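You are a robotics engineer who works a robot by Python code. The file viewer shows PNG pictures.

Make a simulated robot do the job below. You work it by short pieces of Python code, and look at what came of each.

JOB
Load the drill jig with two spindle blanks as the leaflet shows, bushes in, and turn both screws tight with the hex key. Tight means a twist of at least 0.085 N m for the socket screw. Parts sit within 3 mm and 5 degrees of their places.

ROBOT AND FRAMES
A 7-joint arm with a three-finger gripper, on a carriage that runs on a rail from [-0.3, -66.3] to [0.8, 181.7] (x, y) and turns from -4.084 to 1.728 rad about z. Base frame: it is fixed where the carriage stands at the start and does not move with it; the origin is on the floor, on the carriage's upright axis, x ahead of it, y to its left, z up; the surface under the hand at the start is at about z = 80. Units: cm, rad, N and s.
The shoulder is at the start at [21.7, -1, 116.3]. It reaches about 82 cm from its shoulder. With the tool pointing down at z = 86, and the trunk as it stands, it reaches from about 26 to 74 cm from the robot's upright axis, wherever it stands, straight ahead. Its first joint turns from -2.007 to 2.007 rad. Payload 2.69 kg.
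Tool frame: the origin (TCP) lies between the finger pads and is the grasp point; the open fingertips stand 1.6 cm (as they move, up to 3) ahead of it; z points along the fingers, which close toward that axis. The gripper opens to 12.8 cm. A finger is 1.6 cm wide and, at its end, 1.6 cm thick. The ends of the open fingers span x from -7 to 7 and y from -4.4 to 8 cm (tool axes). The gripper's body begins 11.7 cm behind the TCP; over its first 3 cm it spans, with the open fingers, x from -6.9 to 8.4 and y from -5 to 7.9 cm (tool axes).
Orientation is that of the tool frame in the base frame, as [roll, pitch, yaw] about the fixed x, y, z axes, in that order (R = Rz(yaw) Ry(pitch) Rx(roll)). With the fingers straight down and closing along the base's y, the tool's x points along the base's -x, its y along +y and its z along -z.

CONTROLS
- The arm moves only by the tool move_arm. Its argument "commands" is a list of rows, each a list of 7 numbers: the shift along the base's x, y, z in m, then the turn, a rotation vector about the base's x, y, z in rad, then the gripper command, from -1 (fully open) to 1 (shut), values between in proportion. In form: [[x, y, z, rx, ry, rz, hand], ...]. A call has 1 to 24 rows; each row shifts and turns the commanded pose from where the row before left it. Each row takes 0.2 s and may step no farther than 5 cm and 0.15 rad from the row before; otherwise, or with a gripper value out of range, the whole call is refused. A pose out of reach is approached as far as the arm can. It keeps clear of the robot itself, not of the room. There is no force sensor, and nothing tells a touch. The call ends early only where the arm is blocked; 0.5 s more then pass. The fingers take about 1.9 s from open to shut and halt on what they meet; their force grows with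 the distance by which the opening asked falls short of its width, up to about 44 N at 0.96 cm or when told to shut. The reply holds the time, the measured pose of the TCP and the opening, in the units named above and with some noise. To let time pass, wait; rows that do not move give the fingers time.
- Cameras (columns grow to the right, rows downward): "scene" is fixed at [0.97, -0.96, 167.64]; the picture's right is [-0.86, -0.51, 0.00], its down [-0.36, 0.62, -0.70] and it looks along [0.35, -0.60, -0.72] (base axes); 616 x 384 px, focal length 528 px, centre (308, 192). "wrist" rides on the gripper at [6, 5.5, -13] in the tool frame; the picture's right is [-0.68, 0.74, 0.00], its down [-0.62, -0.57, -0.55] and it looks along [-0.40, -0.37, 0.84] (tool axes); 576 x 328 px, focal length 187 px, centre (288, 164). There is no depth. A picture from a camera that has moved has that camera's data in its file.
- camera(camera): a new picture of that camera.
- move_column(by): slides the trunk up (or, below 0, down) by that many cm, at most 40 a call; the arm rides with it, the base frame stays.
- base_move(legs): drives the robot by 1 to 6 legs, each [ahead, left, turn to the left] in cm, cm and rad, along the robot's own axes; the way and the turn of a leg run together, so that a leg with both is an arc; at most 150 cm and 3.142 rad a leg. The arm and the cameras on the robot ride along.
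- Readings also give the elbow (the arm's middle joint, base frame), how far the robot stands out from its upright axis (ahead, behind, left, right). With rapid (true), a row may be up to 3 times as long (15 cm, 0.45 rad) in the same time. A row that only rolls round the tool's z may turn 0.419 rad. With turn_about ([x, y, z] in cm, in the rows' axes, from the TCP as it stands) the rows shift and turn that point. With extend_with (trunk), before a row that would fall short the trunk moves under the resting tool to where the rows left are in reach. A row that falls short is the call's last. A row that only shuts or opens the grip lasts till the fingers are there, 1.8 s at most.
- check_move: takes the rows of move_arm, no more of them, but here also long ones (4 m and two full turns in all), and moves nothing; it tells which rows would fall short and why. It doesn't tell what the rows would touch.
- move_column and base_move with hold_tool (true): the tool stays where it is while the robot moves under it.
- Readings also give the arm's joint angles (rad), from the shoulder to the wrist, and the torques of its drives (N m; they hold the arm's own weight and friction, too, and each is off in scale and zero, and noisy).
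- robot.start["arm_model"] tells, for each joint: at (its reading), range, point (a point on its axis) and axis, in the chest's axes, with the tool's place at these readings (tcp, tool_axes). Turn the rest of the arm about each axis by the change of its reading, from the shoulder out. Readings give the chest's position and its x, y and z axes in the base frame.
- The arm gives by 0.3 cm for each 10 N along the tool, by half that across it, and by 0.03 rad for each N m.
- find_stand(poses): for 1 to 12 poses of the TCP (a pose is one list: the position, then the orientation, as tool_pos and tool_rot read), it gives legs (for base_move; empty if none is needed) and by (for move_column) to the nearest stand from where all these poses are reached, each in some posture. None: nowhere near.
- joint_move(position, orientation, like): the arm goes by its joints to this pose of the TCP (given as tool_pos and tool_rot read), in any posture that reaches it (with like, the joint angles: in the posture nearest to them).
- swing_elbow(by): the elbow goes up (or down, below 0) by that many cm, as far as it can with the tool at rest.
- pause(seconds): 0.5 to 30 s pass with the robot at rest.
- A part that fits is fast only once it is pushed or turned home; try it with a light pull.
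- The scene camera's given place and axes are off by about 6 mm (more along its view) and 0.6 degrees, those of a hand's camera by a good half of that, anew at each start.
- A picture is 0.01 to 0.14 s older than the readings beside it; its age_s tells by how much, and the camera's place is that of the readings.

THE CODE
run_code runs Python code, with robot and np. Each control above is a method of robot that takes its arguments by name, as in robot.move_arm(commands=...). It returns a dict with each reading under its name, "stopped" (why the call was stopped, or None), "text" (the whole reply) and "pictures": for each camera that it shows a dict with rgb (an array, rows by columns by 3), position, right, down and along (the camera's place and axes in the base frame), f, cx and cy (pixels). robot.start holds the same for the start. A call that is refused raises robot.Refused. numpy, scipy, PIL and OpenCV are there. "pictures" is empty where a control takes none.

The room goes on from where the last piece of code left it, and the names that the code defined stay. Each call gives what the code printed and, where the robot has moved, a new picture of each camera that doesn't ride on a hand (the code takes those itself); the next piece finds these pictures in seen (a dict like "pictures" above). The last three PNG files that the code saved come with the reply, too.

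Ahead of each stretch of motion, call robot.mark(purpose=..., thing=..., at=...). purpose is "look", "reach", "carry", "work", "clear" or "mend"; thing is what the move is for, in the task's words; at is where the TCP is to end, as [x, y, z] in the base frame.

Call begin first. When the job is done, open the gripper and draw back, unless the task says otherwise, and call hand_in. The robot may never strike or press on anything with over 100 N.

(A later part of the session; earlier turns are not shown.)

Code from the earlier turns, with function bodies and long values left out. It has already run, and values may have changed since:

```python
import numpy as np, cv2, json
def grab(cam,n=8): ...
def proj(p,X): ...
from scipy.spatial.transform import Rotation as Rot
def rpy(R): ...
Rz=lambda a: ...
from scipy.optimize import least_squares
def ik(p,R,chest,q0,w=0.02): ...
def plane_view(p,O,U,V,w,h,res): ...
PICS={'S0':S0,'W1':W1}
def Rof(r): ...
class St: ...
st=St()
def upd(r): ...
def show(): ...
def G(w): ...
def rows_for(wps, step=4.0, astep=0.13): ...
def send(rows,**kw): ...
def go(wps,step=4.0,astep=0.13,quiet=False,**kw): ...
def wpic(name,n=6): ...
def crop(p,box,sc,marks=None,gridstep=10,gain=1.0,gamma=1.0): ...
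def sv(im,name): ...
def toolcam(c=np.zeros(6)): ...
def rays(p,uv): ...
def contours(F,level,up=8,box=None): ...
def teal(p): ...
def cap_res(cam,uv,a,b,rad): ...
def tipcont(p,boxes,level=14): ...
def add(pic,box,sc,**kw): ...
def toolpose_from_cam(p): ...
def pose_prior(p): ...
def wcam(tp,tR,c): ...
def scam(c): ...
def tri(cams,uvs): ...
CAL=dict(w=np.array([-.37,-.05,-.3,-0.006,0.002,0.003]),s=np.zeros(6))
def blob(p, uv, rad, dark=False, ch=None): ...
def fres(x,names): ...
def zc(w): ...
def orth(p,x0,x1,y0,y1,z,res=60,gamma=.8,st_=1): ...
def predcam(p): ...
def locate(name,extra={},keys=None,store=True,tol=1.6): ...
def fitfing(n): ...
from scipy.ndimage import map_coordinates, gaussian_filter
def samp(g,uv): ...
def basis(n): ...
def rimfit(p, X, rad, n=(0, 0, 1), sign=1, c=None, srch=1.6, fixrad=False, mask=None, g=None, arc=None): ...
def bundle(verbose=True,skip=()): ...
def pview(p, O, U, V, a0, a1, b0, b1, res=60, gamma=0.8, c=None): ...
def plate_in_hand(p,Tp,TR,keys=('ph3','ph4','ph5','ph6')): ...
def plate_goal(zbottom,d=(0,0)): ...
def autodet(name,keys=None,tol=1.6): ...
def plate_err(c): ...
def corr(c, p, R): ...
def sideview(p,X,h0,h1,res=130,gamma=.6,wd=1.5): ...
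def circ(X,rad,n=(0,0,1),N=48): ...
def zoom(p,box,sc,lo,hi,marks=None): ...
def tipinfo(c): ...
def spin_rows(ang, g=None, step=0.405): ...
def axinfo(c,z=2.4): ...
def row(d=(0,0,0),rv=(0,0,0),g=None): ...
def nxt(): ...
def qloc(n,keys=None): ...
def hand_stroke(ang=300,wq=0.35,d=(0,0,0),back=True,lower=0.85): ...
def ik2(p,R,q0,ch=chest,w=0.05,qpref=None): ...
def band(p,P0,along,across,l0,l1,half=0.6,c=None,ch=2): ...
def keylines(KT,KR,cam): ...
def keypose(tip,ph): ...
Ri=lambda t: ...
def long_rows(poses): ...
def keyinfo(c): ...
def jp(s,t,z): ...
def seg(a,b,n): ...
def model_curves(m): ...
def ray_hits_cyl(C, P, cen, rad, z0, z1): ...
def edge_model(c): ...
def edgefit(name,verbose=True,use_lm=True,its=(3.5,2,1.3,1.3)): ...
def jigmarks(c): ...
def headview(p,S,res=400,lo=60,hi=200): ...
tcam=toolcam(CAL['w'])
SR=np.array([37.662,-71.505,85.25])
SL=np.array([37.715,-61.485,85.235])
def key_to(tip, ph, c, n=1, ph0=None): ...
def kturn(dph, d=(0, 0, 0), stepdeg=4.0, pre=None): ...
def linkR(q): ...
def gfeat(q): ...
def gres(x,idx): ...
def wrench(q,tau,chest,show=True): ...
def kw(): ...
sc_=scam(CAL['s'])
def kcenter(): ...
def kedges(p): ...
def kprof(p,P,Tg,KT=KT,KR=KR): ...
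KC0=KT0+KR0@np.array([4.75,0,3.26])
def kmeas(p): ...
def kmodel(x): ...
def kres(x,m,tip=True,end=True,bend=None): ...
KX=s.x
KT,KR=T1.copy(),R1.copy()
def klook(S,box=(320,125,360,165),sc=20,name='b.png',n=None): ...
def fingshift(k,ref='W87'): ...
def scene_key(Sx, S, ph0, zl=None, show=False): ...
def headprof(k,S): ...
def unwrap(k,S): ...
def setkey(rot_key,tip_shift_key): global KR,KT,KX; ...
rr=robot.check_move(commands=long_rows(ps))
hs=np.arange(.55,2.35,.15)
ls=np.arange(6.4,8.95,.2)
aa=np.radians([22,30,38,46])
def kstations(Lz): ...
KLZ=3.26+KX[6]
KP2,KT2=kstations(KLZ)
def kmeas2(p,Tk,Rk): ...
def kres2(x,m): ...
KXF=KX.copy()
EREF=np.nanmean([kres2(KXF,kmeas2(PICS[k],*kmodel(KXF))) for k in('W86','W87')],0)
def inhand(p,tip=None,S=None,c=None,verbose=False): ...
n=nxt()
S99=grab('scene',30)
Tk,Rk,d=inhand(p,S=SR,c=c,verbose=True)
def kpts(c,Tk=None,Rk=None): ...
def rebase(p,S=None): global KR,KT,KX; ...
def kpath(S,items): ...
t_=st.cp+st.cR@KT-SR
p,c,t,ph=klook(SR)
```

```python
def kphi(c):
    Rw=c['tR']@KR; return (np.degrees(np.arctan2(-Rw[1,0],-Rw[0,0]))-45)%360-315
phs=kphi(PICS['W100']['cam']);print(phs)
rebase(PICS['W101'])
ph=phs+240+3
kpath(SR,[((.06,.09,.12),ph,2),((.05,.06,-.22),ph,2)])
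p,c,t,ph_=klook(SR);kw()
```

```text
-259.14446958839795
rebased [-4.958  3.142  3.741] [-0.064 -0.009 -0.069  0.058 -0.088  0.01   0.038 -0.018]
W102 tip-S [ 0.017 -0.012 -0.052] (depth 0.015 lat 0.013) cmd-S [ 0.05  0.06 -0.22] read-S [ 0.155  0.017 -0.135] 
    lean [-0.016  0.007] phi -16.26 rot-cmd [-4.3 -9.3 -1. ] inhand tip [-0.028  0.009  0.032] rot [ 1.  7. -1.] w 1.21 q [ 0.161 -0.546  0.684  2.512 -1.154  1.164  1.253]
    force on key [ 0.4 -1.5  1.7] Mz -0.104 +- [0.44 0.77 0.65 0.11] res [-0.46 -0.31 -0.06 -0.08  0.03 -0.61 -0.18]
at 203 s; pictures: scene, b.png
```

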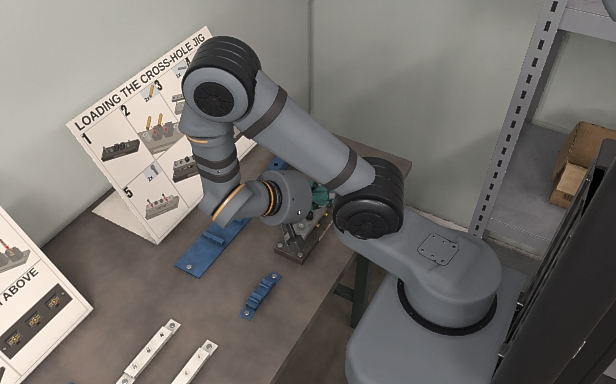

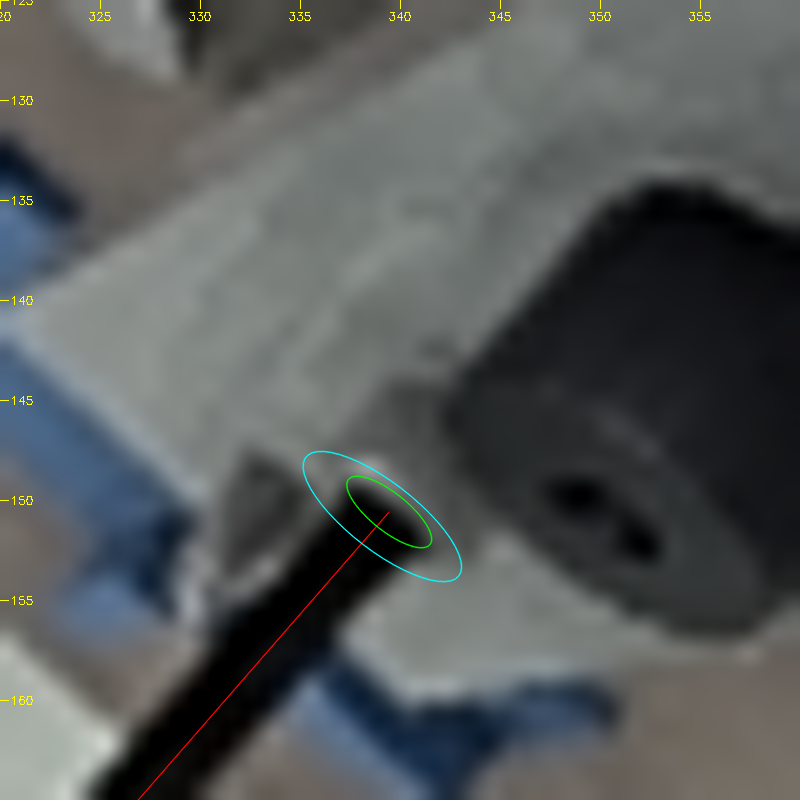

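```python
def sockview(k,S,lo=0,hi=170,corner=None):
    p=PICS[k];c=p['cam'];v=c['position']-S;el=np.degrees(np.arctan2(v[2],np.hypot(*v[:2])));v[2]=0;v/=np.linalg.norm(v);u=np.cross([0,0,1],v);zs=np.arange(.4,-.45,-.0025);us=np.arange(-.55,.55,.0025)
    X=np.array(S)+us[None,:,None]*u+zs[:,None,None]*np.array([0,0,1.]);uv=proj(c,X)
    im=map_coordinates(p['rgbf'].mean(2),[uv[...,1]-.5,uv[...,0]-.5],order=3);im=np.repeat((255*np.clip((im-lo)/(hi-lo),0,1)).astype(np.uint8)[...,None],3,2).copy()
    az=np.degrees(np.arctan2(-v[1],-v[0])); cv2.putText(im,'%s az %.0f el %.0f'%(k,az,el),(2,16),0,.55,(255,255,0))
    for x in np.arange(-.5,.51,.1): im[-8:,int((x+.55)/.0025)]=(255,0,0)
    im[-20:,220]=(255,0,0)
    return im
sv(np.vstack([np.hstack([sockview('W101',SR,0,130),sockview('W94',SR,0,170),sockview('W86',SR,0,170)]),np.hstack([sockview(k,SL,50,150) for k in('W86','W87','W90')]),np.hstack([sockview(k,SL,50,150) for k in('W91','W101','W102')])]),'a.png')
```

```text
at 203 s; pictures: a.png
```

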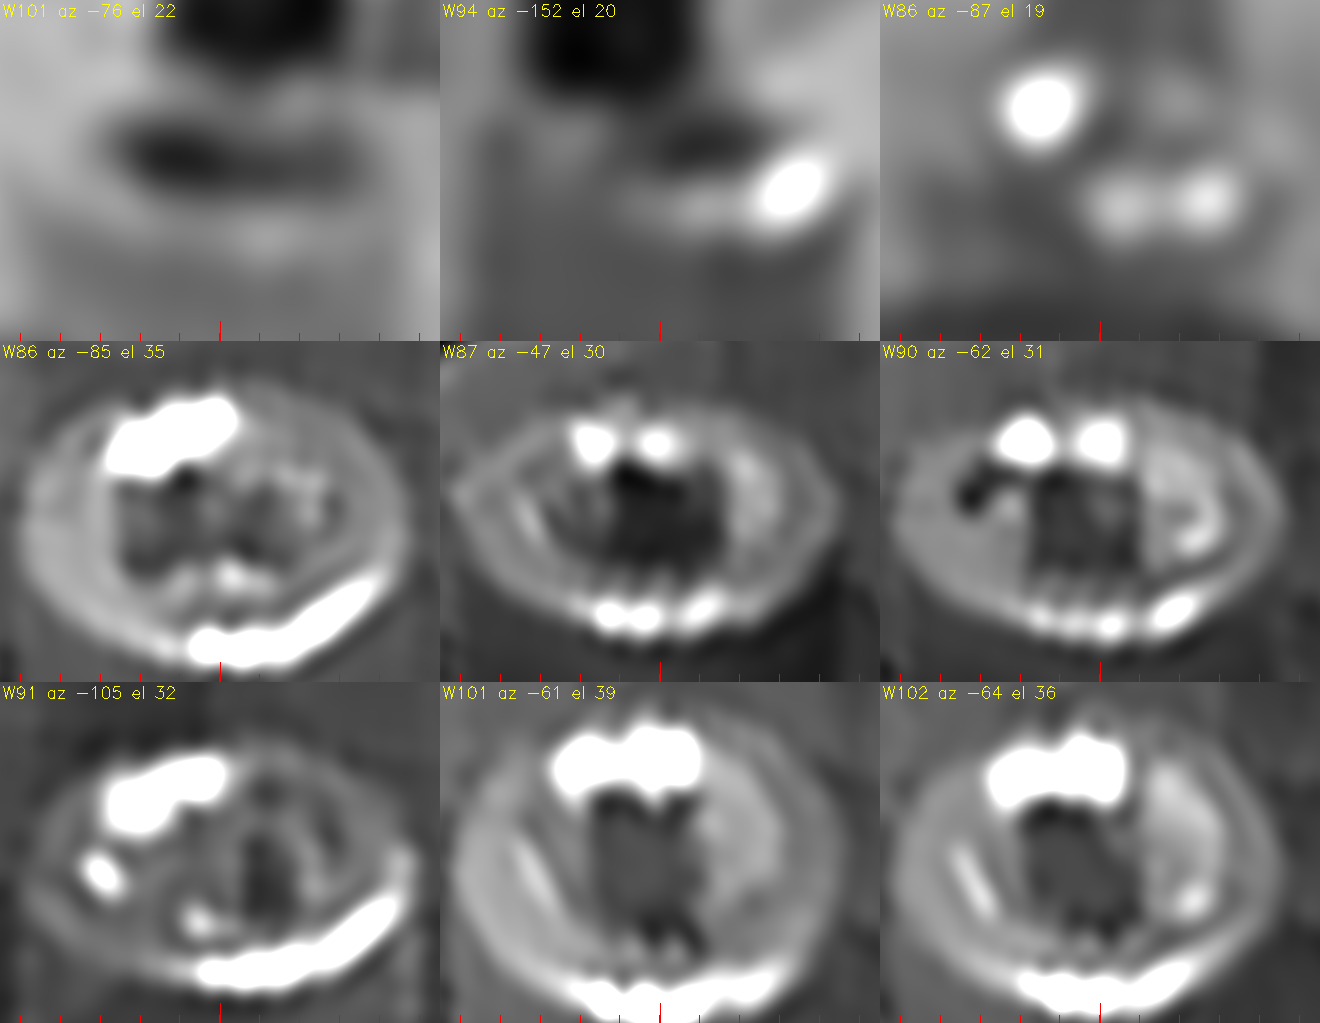

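```python
ps=[keypose(SR+[0,0,-.2],a) for a in range(-25,-266,-10)]
rr=robot.check_move(commands=long_rows(ps)); print(rr['text'])
robot.mark(purpose='work',thing='second screw, with the hex key',at=[float(v) for v in keypose(SR+[0,0,-.2],-260)[0]])
kpath(SR,[((.02,.02,-.19),-28,3),((.01,-.01,-.2),-70,7)])
p,c,t,ph_=klook(SR);kw()
```

```text
Traceback (most recent call last):
  File "code115", line 2, in <module>
    rr=robot.check_move(commands=long_rows(ps)); print(rr['text'])
Refused: the rows must be a list of 1 to 24 entries
at 203 s; pictures: none, as the robot has not moved
```

```python
ps=[keypose(SR+[0,0,-.2],a) for a in range(-25,-266,-12)]
rr=robot.check_move(commands=long_rows(ps)); print(rr['text'])
assert 'every row' in rr['text']
robot.mark(purpose='work',thing='second screw, with the hex key',at=[float(v) for v in keypose(SR+[0,0,-.2],-260)[0]])
kpath(SR,[((.02,.02,-.19),-28,3),((.01,-.01,-.2),-70,7)])
p,c,t,ph_=klook(SR);kw()
```

```text
every row is in reach
W103 tip-S [ 0.011  0.029 -0.171] (depth -0.029 lat -0.011) cmd-S [ 0.01 -0.01 -0.2 ] read-S [-0.002  0.084 -0.231] 
    lean [-0.011  0.   ] phi -69.95 rot-cmd [ 0.5 -1.7 -3.8] inhand tip [-0.002 -0.048  0.019] rot [-8.  4.  4.] w 1.21 q [ 0.232 -0.112  0.927  1.653 -0.92   1.895  0.712]
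    force on key [ 1.9  1.5 -0.1] Mz -0.087 +- [0.64 0.37 0.59 0.11] res [ 0.61 -0.1  -0.01  1.74 -0.38  0.04  0.17]
at 205 s; pictures: scene, b.png
```

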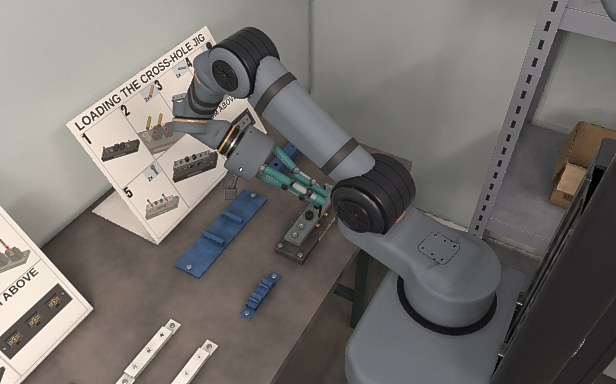

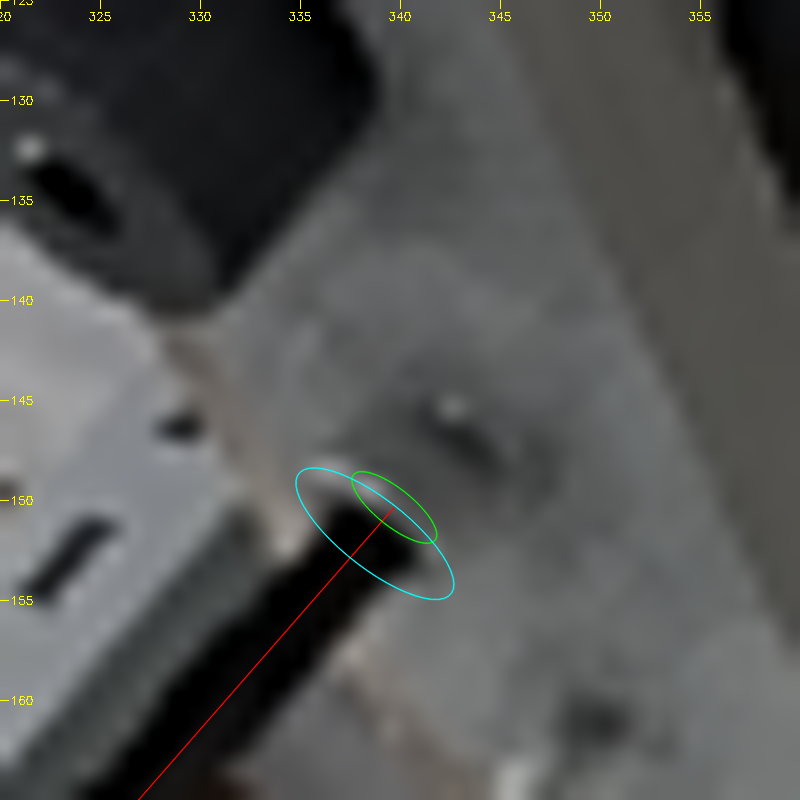

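```python
kpath(SR,[((.01,-.02,-.33),-82,2),((.01,-.02,-.36),-112,5)])
p,c,t,ph_=klook(SR);kw()
sv(np.hstack([unwrap(k,SR) for k in('W92','W103','W94',list(PICS)[-1])]),'a.png')
```

```text
W104 tip-S [-0.102  0.015 -0.331] (depth 0.100 lat -0.027) cmd-S [ 0.01 -0.02 -0.36] read-S [ 0.027 -0.002 -0.354] 
    lean [0.006 0.02 ] phi -112.51 rot-cmd [-2.  -5.8 -1.8] inhand tip [-0.074  0.034  0.033] rot [ 5. 21. -7.] w 1.21 q [ 0.394  0.063  1.122  1.178 -0.876  2.384  0.635]
    force on key [3.3 0.8 0.7] Mz -0.176 +- [0.72 0.38 0.69 0.11] res [ 0.33  0.65  0.53  1.18 -0.71 -0.34  0.06]
at 207 s; pictures: scene, b.png, a.png
```

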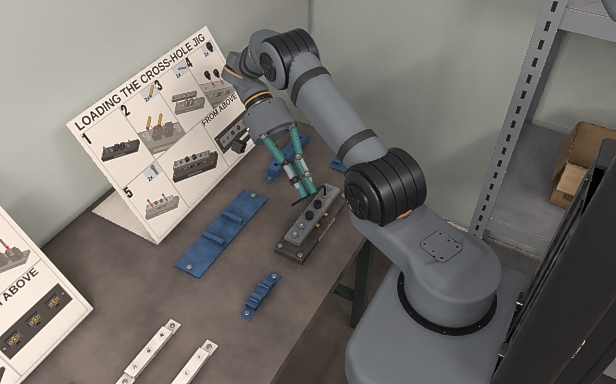

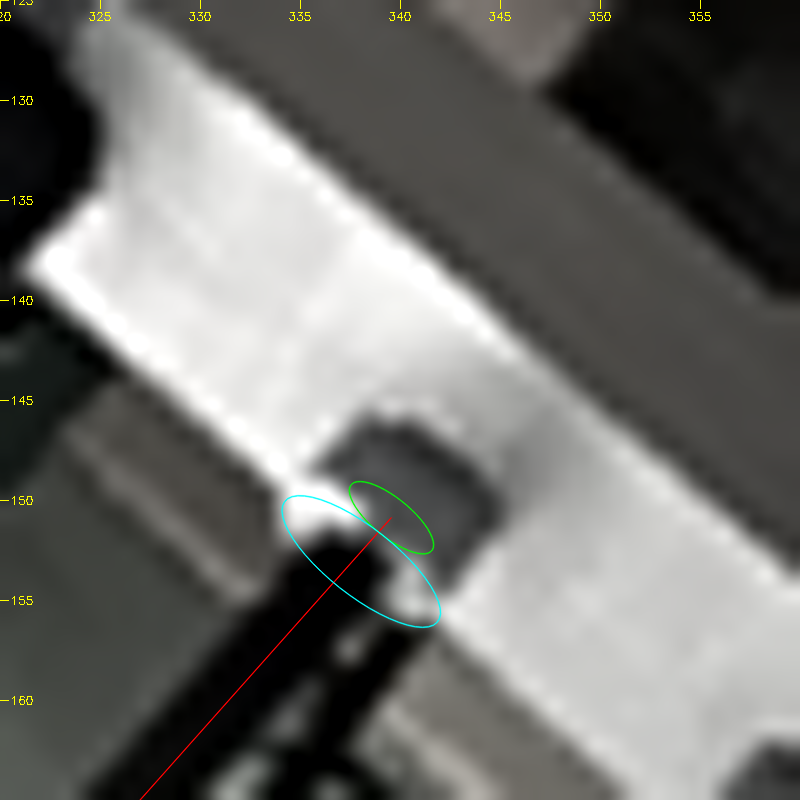

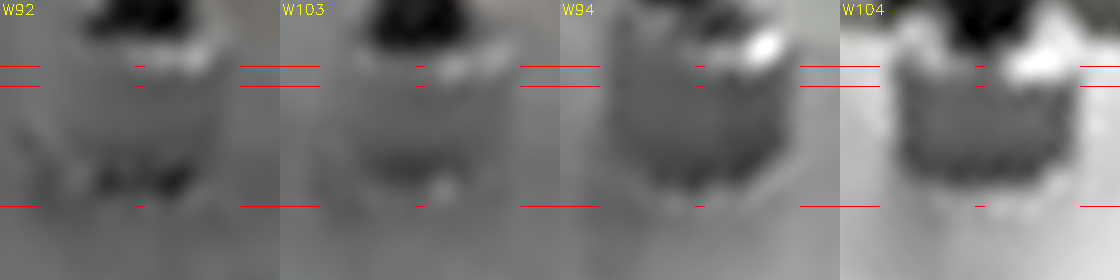

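```python
def koff(ph,kx=0.,ky=0.,z=0.):
    a=np.radians(ph+180); return (kx*np.cos(a)-ky*np.sin(a),kx*np.sin(a)+ky*np.cos(a),z)
kpath(SR,[(koff(a,-.01,-.04,-.35+(a+112)/3600),a,3) for a in(-133,-154,-175,-196)])
p,c,t,ph_=klook(SR);kw()
sv(zoom(p,(240,90,355,190),9,0,160,keylines(KT,KR,tcam)),'a.png')
```

```text
W105 tip-S [ 0.003  0.161 -0.384] (depth 0.157 lat -0.037) cmd-S [-0.021 -0.036 -0.373] read-S [ 0.007 -0.041 -0.467] 
    lean [ 0.006 -0.006] phi 163.61 rot-cmd [  4.8   0.1 -12. ] inhand tip [-0.024 -0.028  0.032] rot [-0.  6.  5.] w 1.21 q [ 0.246  1.049  0.981  1.527 -0.045  1.887  1.283]
    force on key [ 2.3 -0.9  0.3] Mz -0.126 +- [0.33 0.61 0.6  0.11] res [ 0.31 -0.79  0.26  0.43 -0.87 -0.26  0.07]
at 209 s; pictures: scene, b.png, a.png
```

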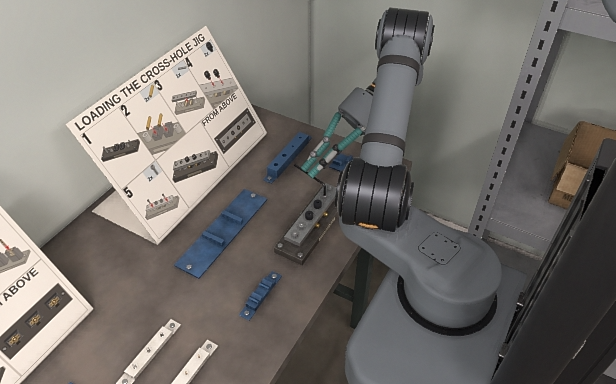

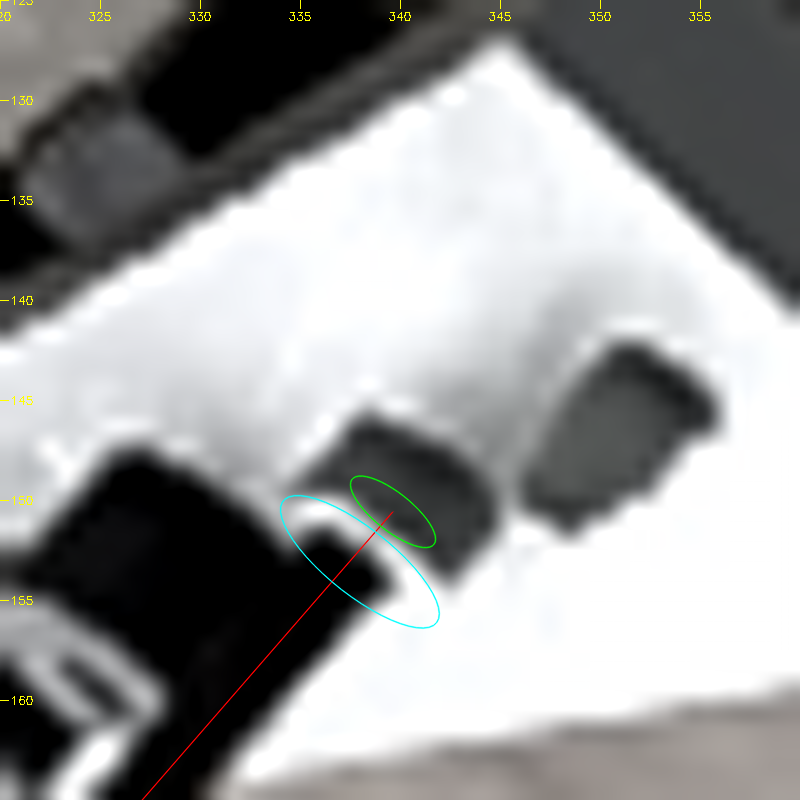

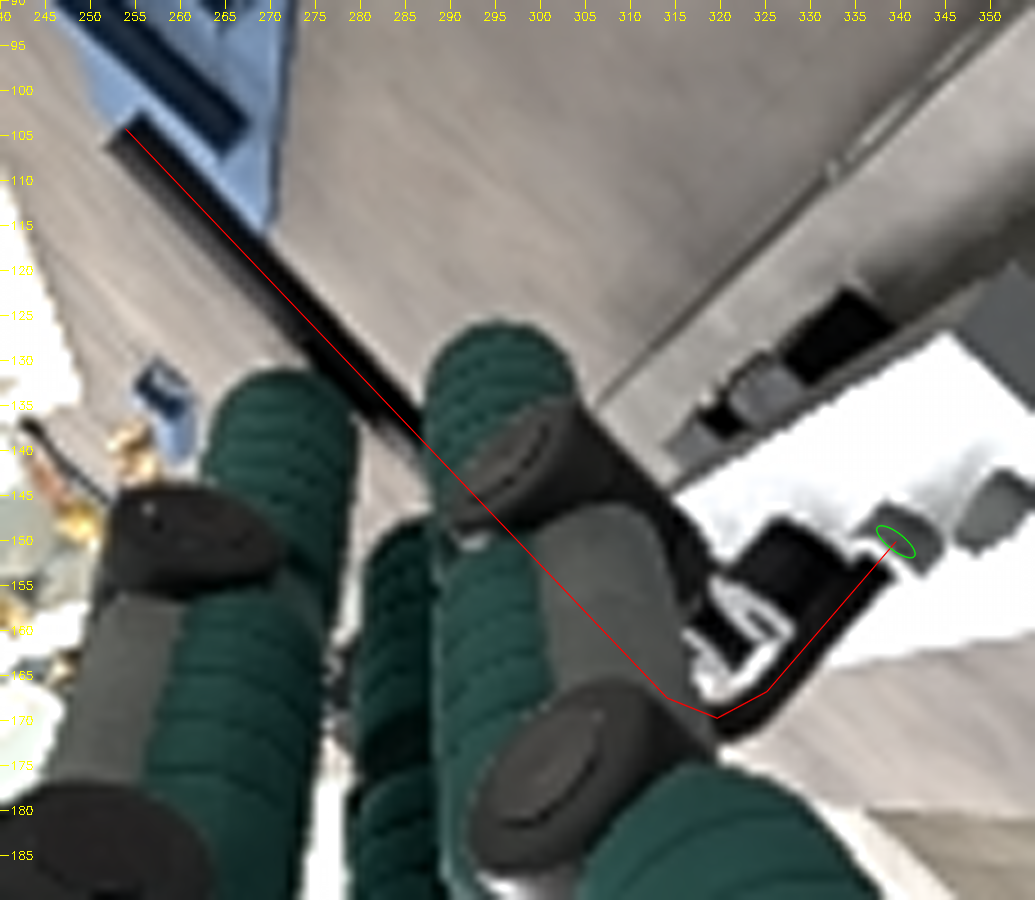

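```python
ps=[keypose(SR+[0,0,-.38],a) for a in range(-206,-277,-10)]
rr=robot.check_move(commands=long_rows(ps)); print(rr['text'])
assert 'every row' in rr['text']
kpath(SR,[(koff(a,-.01,-.04,-.35+(a+112)/3600),a,3) for a in(-219,-242,-265)])
p,c,t,ph_=klook(SR);kw()
sv(np.hstack([unwrap('W100',SR),unwrap(list(PICS)[-1],SR),unwrap('W100',SL),unwrap(list(PICS)[-1],SL)]),'a.png')
```

```text
every row is in reach
W106 tip-S [ 0.081  0.067 -0.397] (depth 0.104 lat 0.011) cmd-S [-0.041  0.006 -0.392] read-S [ 0.067  0.061 -0.565] 
    lean [-0.007 -0.01 ] phi 94.56 rot-cmd [ 3.   0.8 -2. ] inhand tip [-0.042  0.055  0.026] rot [ 8.  6. -6.] w 1.21 q [-0.098  2.016  0.719  2.342  0.846  1.243  1.258]
    force on key [ 2.8  0.6 -0.9] Mz -0.028 +- [0.86 0.42 0.73 0.11] res [ 1.29  0.31 -0.57 -0.05 -0.03 -0.3  -0.1 ]
at 212 s; pictures: scene, b.png, a.png
```

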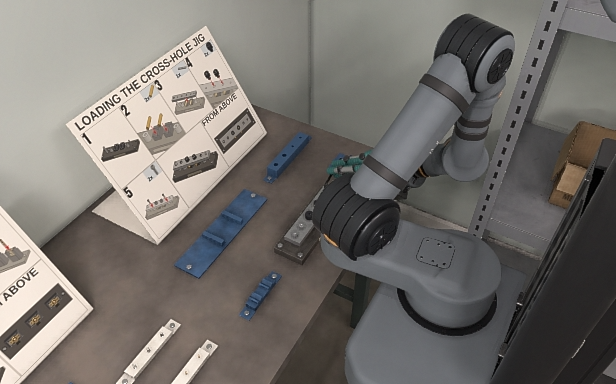

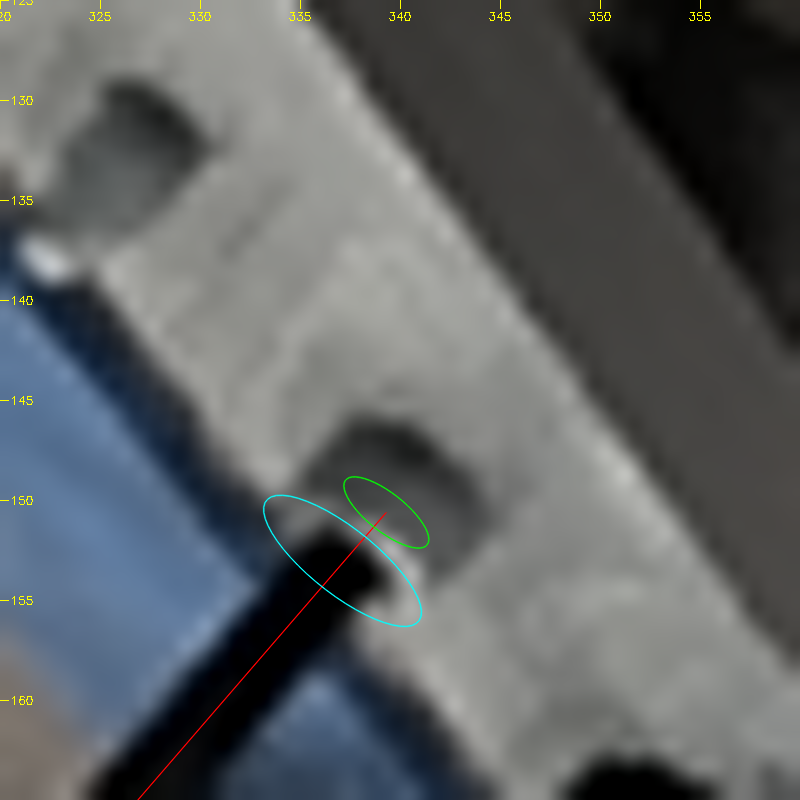

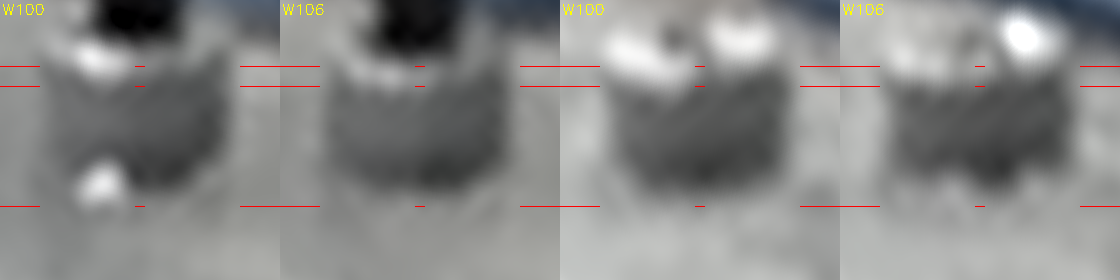

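```python
rebase(PICS['W106'],SR); phs=kphi(PICS['W106']['cam']);print(phs)
SR0=SR.copy(); t_=st.cp+st.cR@KT-SR; print(t_)
ph=phs+243
robot.mark(purpose='work',thing='second screw, with the hex key',at=[float(v) for v in keypose(SR+[0,0,.2],ph)[0]])
kpath(SR,[((t_[0]*.7,t_[1]*.7,.4),phs,2),((0,0,.7),phs+24,3),((0,0,.7),ph-35,22),((.03,.04,.17),ph,5)])
p,c,t,ph_=klook(SR);kw()
sv(np.vstack([np.hstack([unwrap(k,SR) for k in('W87','W90','W101',list(PICS)[-1])]),np.hstack([unwrap(k,SL) for k in('W87','W90','W101',list(PICS)[-1])])]),'a.png')
```

```text
rebased [-4.964  3.111  3.704] [-0.041 -0.004 -0.073  0.066 -0.099  0.015  0.038 -0.018]
-264.7078053212083
[-0.056  0.015 -0.347]
W107 tip-S [-0.025 -0.179 -0.023] (depth 0.175 lat -0.045) cmd-S [0.03 0.04 0.17] read-S [ 0.05   0.153 -0.005] 
    lean [ 0.007 -0.002] phi -21.90 rot-cmd [ 1.3 -1.5 -2.1] inhand tip [ 0.007  0.013 -0.043] rot [ 2. -8. -1.] w 1.21 q [ 0.183 -0.499  0.677  2.405 -1.082  1.25   1.107]
    force on key [0.3 0.8 0.5] Mz -0.025 +- [0.45 0.7  0.63 0.11] res [ 0.38  0.37 -0.38  0.51 -0.01  0.02 -0.02]
at 219 s; pictures: scene, b.png, a.png
```

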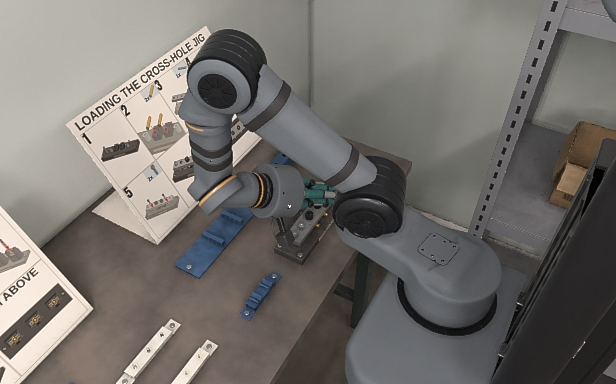

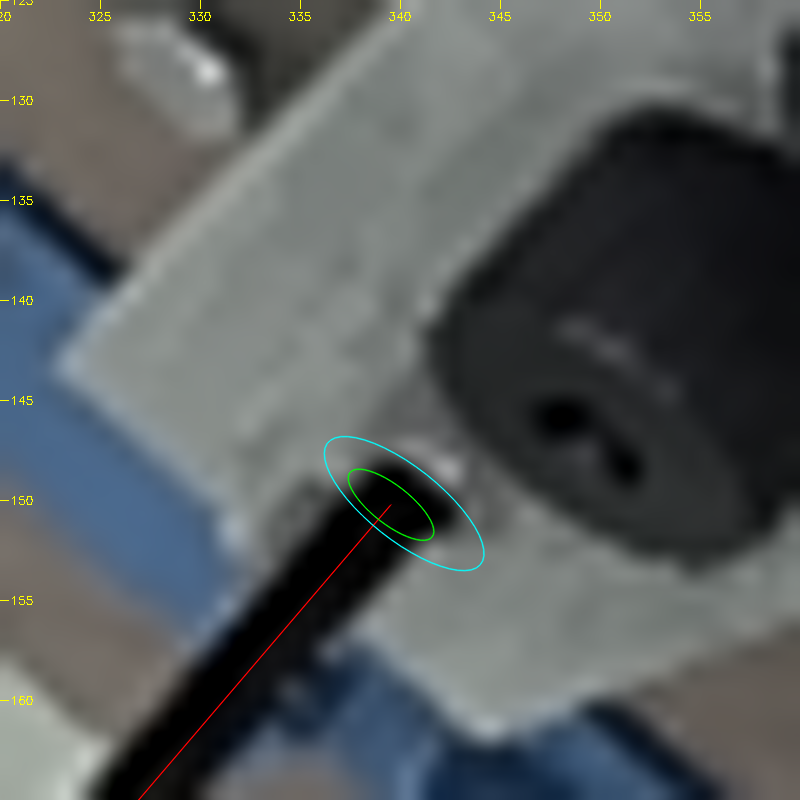

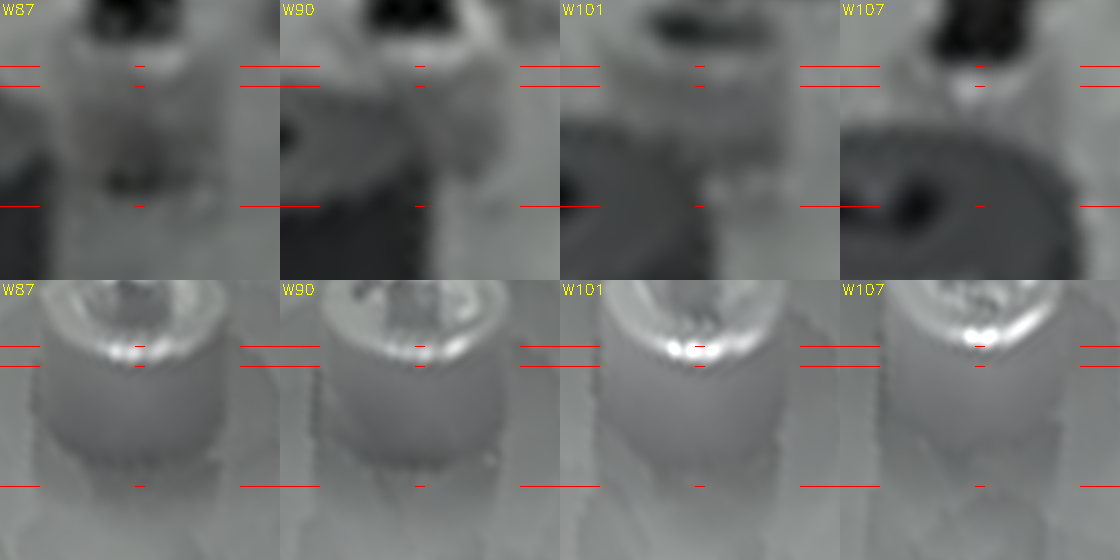

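```python
k='W107';p=PICS[k]
c=edgefit(k); c2=edgefit(k,its=(1.5,1.3,1.3)); 
print(p['tp']-p['cp'],toolpose_from_cam(p)[0]-p['cp'])
def overlay(p,c,box=(300,60,440,190),sc=8):
    mk_=[(proj(c,pts),(255,0,0),'l') for pts,out,sg,kk in edge_model(c) if ((pts-c['position'])@c['along']>3).all()]
    mk_+=[(proj(c,circ([SL[0],SL[1],85.24],.48)),(0,255,255),'l'),(proj(c,circ([SR[0],SR[1],85.2],.48)),(0,255,255),'l')]
    return zoom(p,box,sc,0,170,mk_)
sv(overlay(p,c),'a.png')
tp0,tR0=pose_prior(p);c0=wcam(tp0,tR0,CAL['w']);sv(overlay(p,c0),'b.png')
```

```text
W107 tp [ 34.135 -68.23   90.152] d [-0.072 -0.325 -0.02 ] [-1.   0.4 -0.6] tp-cmd [-0.044 -0.209 -0.151] {'boLfar': (13, -0.12), 'boLfoot': (16, 0.71), 'boLnear': (9, -0.59), 'boRfar': (16, 0.2), 'boRfoot': (6, 0.22), 'boRnear': (14, -0.46), 'pB': (50, -0.12), 'pF': (49, -0.2), 'pR': (12, 0.0)}
W107 tp [ 34.136 -68.231  90.149] d [-0.071 -0.327 -0.022] [-1.   0.3 -0.8] tp-cmd [-0.043 -0.21  -0.153] {'boLfar': (12, -0.09), 'boLfoot': (16, 0.68), 'boLnear': (9, -0.57), 'boRfar': (17, 0.2), 'boRfoot': (6, 0.27), 'boRnear': (14, -0.41), 'pB': (50, -0.11), 'pF': (48, -0.17), 'pR': (12, 0.03)}
[ 0.111  0.061 -0.113] [-0.056  0.172 -0.149]
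at 219 s; pictures: a.png, b.png
```

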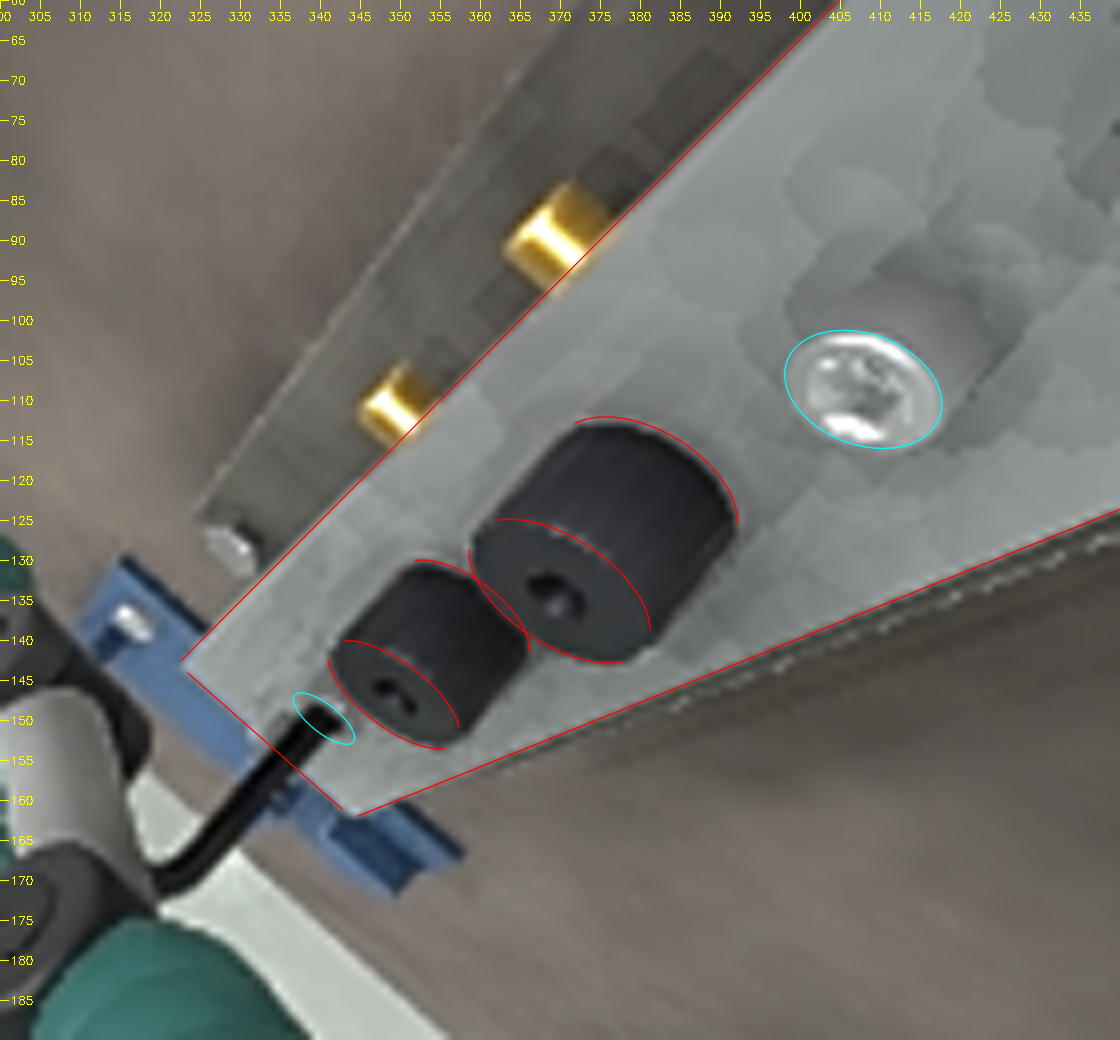

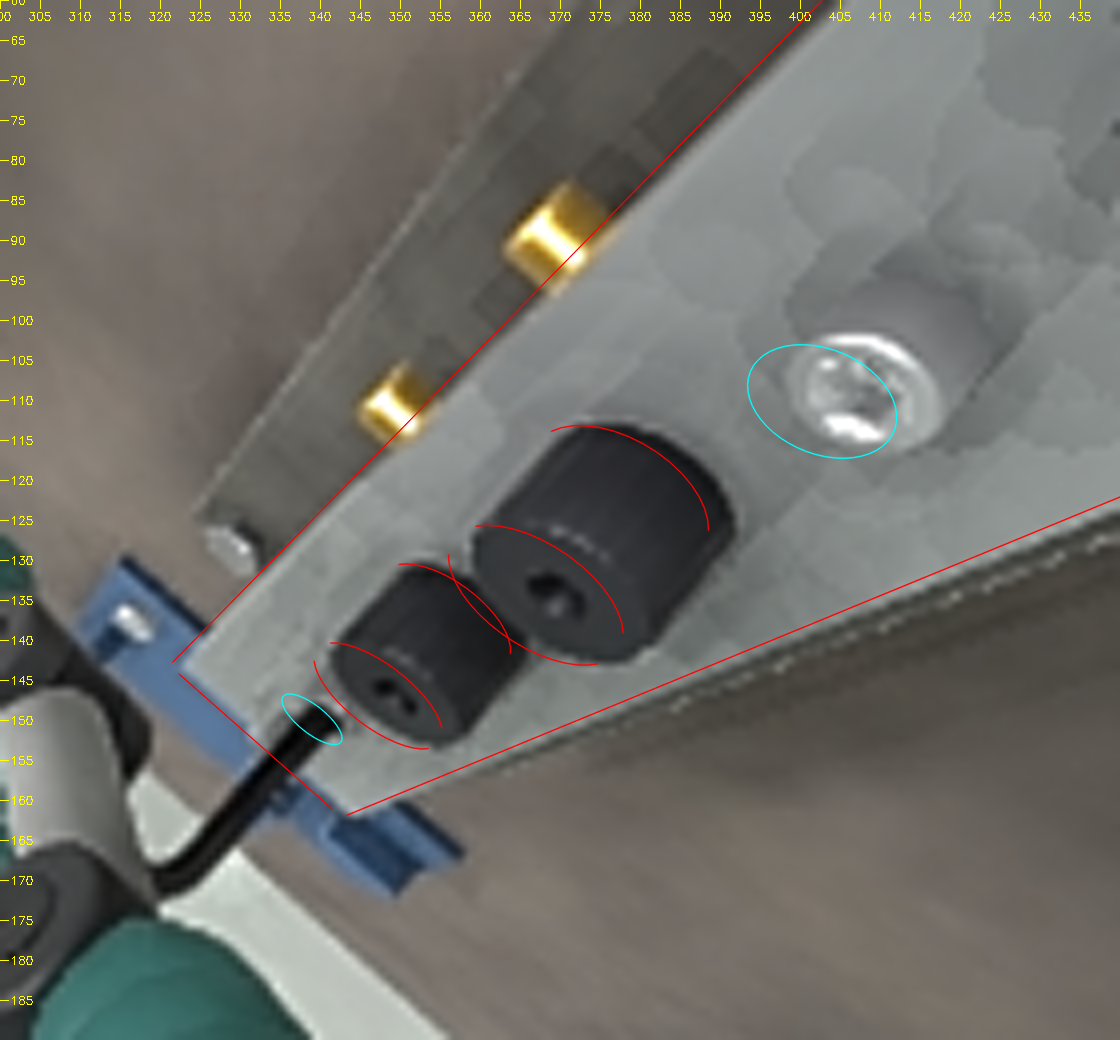

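```python
rebase(PICS['W107'])
kpath(SR,[((.06,.08,-.02),ph,1),((.05,.06,-.26),ph-1,2),((.02,.02,-.28),ph-9,3),((.01,-.01,-.3),-55,4)])
p,c,t,ph_=klook(SR);kw()
```

```text
rebased [-4.961  3.14   3.739] [-0.061 -0.001 -0.072  0.068 -0.094  0.009  0.038 -0.018]
W108 tip-S [ 0.021  0.051 -0.295] (depth -0.054 lat -0.004) cmd-S [ 0.01 -0.01 -0.3 ] read-S [ 0.142  0.085 -0.379] 
    lean [-0.014 -0.002] phi -55.00 rot-cmd [ 3.2 -7.1 -7. ] inhand tip [-0.011 -0.048  0.019] rot [-5.  6.  7.] w 1.21 q [ 0.218 -0.227  0.836  1.881 -0.922  1.67   0.806]
    force on key [2.5 1.3 2.3] Mz -0.191 +- [0.57 0.45 0.59 0.1 ] res [ 0.42 -0.11  0.93  1.79  0.   -0.1   0.  ]
at 221 s; pictures: scene, b.png
```

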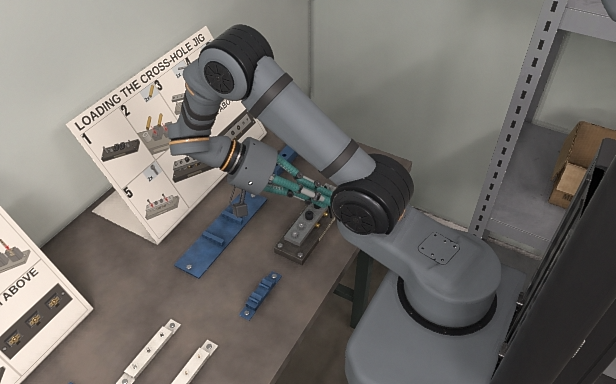

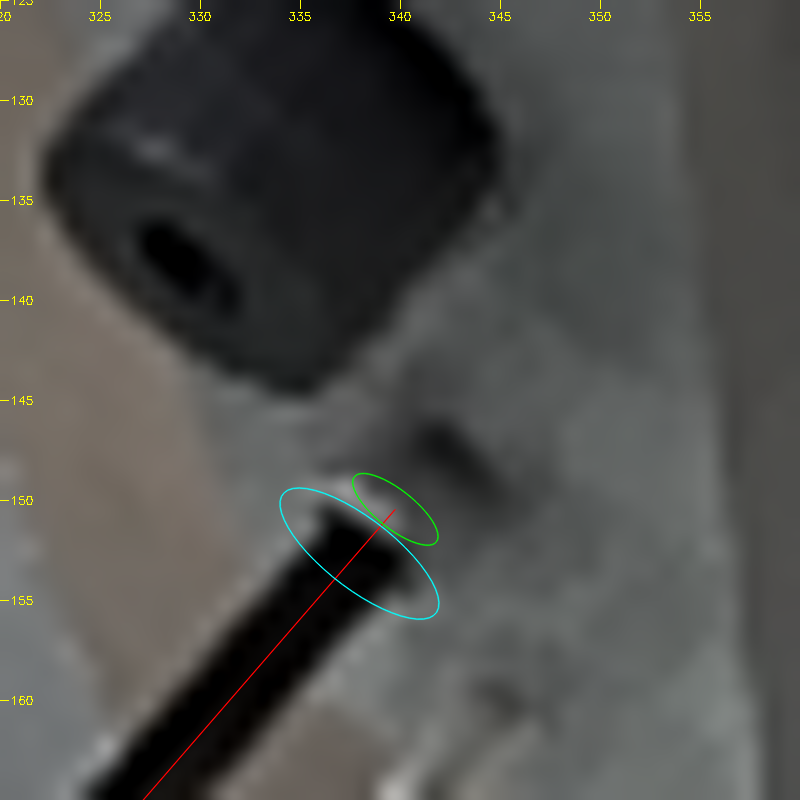

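```python
def kcheck(S,n=6,quiet=False):
    nm=nxt(); p=wpic(nm,n); c=edgefit(nm,verbose=False); Tk,Rk,d=inhand(p,S=S,c=c); Rw=c['tR']@Rk; Rc_=p['cR']@KR
    lag=np.degrees(Rot.from_matrix(Rw@Rc_.T).as_rotvec()[2]); phc=(np.degrees(np.arctan2(-Rc_[1,0],-Rc_[0,0]))-45)%360-315
    w=wrench(st.q,st.tau,np.array(st.r['chest position']),False); F=Rc_.T@w[:3]; t=c['tp']+c['tR']@Tk
    m=kmeas2(p,Tk,Rk); nv=np.isfinite(m['E']).sum(1)
    hd=Rc_.T@(c['tp']+c['tR']@KC0-p['cp']-p['cR']@KC0); tp0,tR0=pose_prior(p); hr=Rc_.T@(tp0+tR0@KC0-p['cp']-p['cR']@KC0)
    print('%s phi %.0f lag %.1f  F(key axes)'%(nm,phc,lag),np.round(F,1),'Mz %.2f'%w[5],'grip-cmd',np.round(hd,2),np.round(hr,2),'inhand',np.round(KR.T@d[3:]*1000),'tipz %.2f'%(t-S)[2],'edges',nv[:12].sum(),nv[12:16].sum(),nv[16:].sum())
    return dict(p=p,c=c,lag=lag,F=F,Mz=w[5],hd=hd,hr=hr,d=d,Tk=Tk,Rk=Rk,nm=nm,ph=phc)
def kshow(r,name='a.png',hi=160): sv(zoom(r['p'],(240,90,355,190),9,0,hi,keylines(KT,KR,tcam)),name)
zc=lambda a:-.41+(a+55)/3600
robot.mark(purpose='work',thing='second screw, with the hex key',at=[float(v) for v in keypose(SR+[0,0,-.45],-260)[0]])
kpath(SR,[(koff(a,-.01,-.04,zc(a)),a,3) for a in(-76,-97,-118)])
r=kcheck(SR)
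def ksteps(S,ph0,ph1,step=12,lag0=0.,lim=2.0):
    a=ph0
    while a-step>=ph1-1e-6:
        a-=step; kpath(S,[(koff(a,-.01,-.04,zc(a)),a,2)]); r=kcheck(S)
        if r['lag']-lag0>lim or r['F'][1]>2.5 or st.r['stopped']: print('resistance?'); break
    return r
if abs(r['lag'])<2: r=ksteps(SR,-118,-178)
kshow(r)
```

```text
W109 phi -118 lag -0.2  F(key axes) [ 1.6 -2.3  1.2] Mz -0.38 grip-cmd [ 0.05  0.11 -0.01] [ 0.04  0.06 -0.04] inhand [-21.  -4.   3.] tipz -0.49 edges 21 8 5
W110 phi -130 lag 0.1  F(key axes) [ 2.9 -0.7 -0.2] Mz -0.05 grip-cmd [-0.    0.13  0.03] [-0.01  0.03 -0.06] inhand [-7. -0. 11.] tipz -0.48 edges 2 4 12
W111 phi -142 lag 0.8  F(key axes) [ 2.9 -1.2 -0.4] Mz -0.04 grip-cmd [-0.03  0.19 -0.03] [ 0.06  0.04 -0.09] inhand [-11.   4.  19.] tipz -0.49 edges 3 4 12
W112 phi -154 lag 0.3  F(key axes) [ 3.1 -0.9 -0.6] Mz 0.04 grip-cmd [0.02 0.13 0.01] [ 0.03  0.02 -0.06] inhand [-16.   2.  11.] tipz -0.46 edges 10 6 10
W113 phi -166 lag -0.5  F(key axes) [ 3.   1.  -1.4] Mz 0.21 grip-cmd [0.08 0.11 0.04] [ 0.06  0.14 -0.11] inhand [-46.  -9.  -6.] tipz -0.49 edges 21 4 13
W114 phi -178 lag 0.8  F(key axes) [ 2.7  2.  -1.9] Mz 0.04 grip-cmd [ 0.02  0.2  -0.01] [ 0.03  0.14 -0.12] inhand [-16.   4.  19.] tipz -0.47 edges 17 8 15
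at 227 s; pictures: scene, a.png
```

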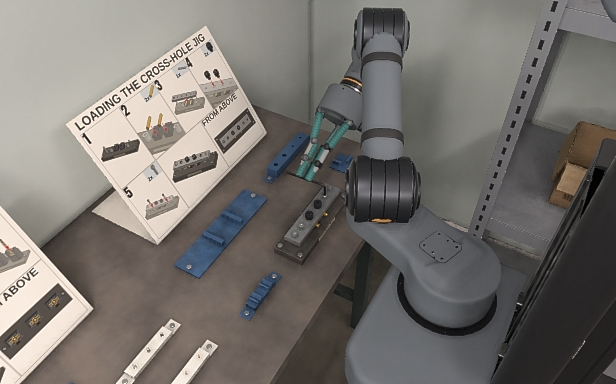

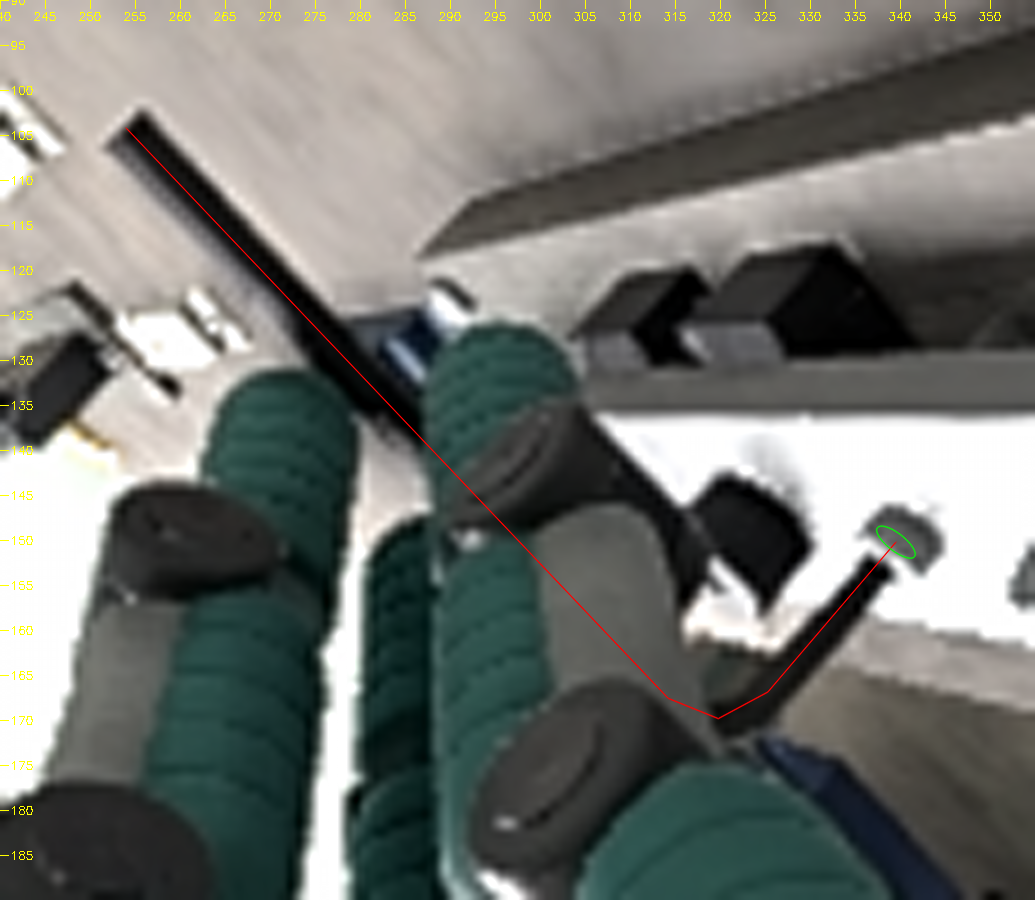

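```python
SOFF=np.array([.04,0.,0.])
def ksteps(S,ph0,ph1,step=12,lag0=0.,lim=2.0,flim=3.5):
    a=ph0
    while a-step>=ph1-1e-6:
        a-=step; kpath(S+SOFF,[(koff(a,0,-.04,zc(a)),a,2)]); r=kcheck(S)
        if r['lag']-lag0>lim or r['F'][1]>flim or st.r['stopped']: print('resistance?'); break
    return r
r=ksteps(SR,-178,-228,step=10)
kshow(r)
```

```text
W115 phi -188 lag 0.7  F(key axes) [ 3.   1.5 -0.6] Mz 0.08 grip-cmd [-0.06  0.17 -0.03] [-0.03  0.07 -0.05] inhand [-4. 12. 22.] tipz -0.42 edges 19 7 15
W116 phi -198 lag 0.8  F(key axes) [ 2.1  1.4 -1.1] Mz 0.01 grip-cmd [-0.04  0.13 -0.05] [ 0.    0.01 -0.03] inhand [-8. 11. 25.] tipz -0.42 edges 18 8 16
W117 phi -208 lag 0.4  F(key axes) [ 3.   0.1 -0.5] Mz 0.22 grip-cmd [-0.04  0.1  -0.01] [-0.04 -0.03 -0.07] inhand [-13.  -1.  14.] tipz -0.45 edges 11 8 17
W118 phi -218 lag 0.2  F(key axes) [3.1 0.5 0.5] Mz 0.06 grip-cmd [-0.02  0.06  0.04] [ 0.    0.   -0.04] inhand [ 2.  7. 10.] tipz -0.40 edges 17 8 26
W119 phi -228 lag 0.7  F(key axes) [ 3.2  2.4 -0.9] Mz 0.33 grip-cmd [-0.04  0.09  0.01] [-0.08  0.08 -0.08] inhand [-2. 10. 16.] tipz -0.41 edges 19 8 26
at 231 s; pictures: scene, a.png
```

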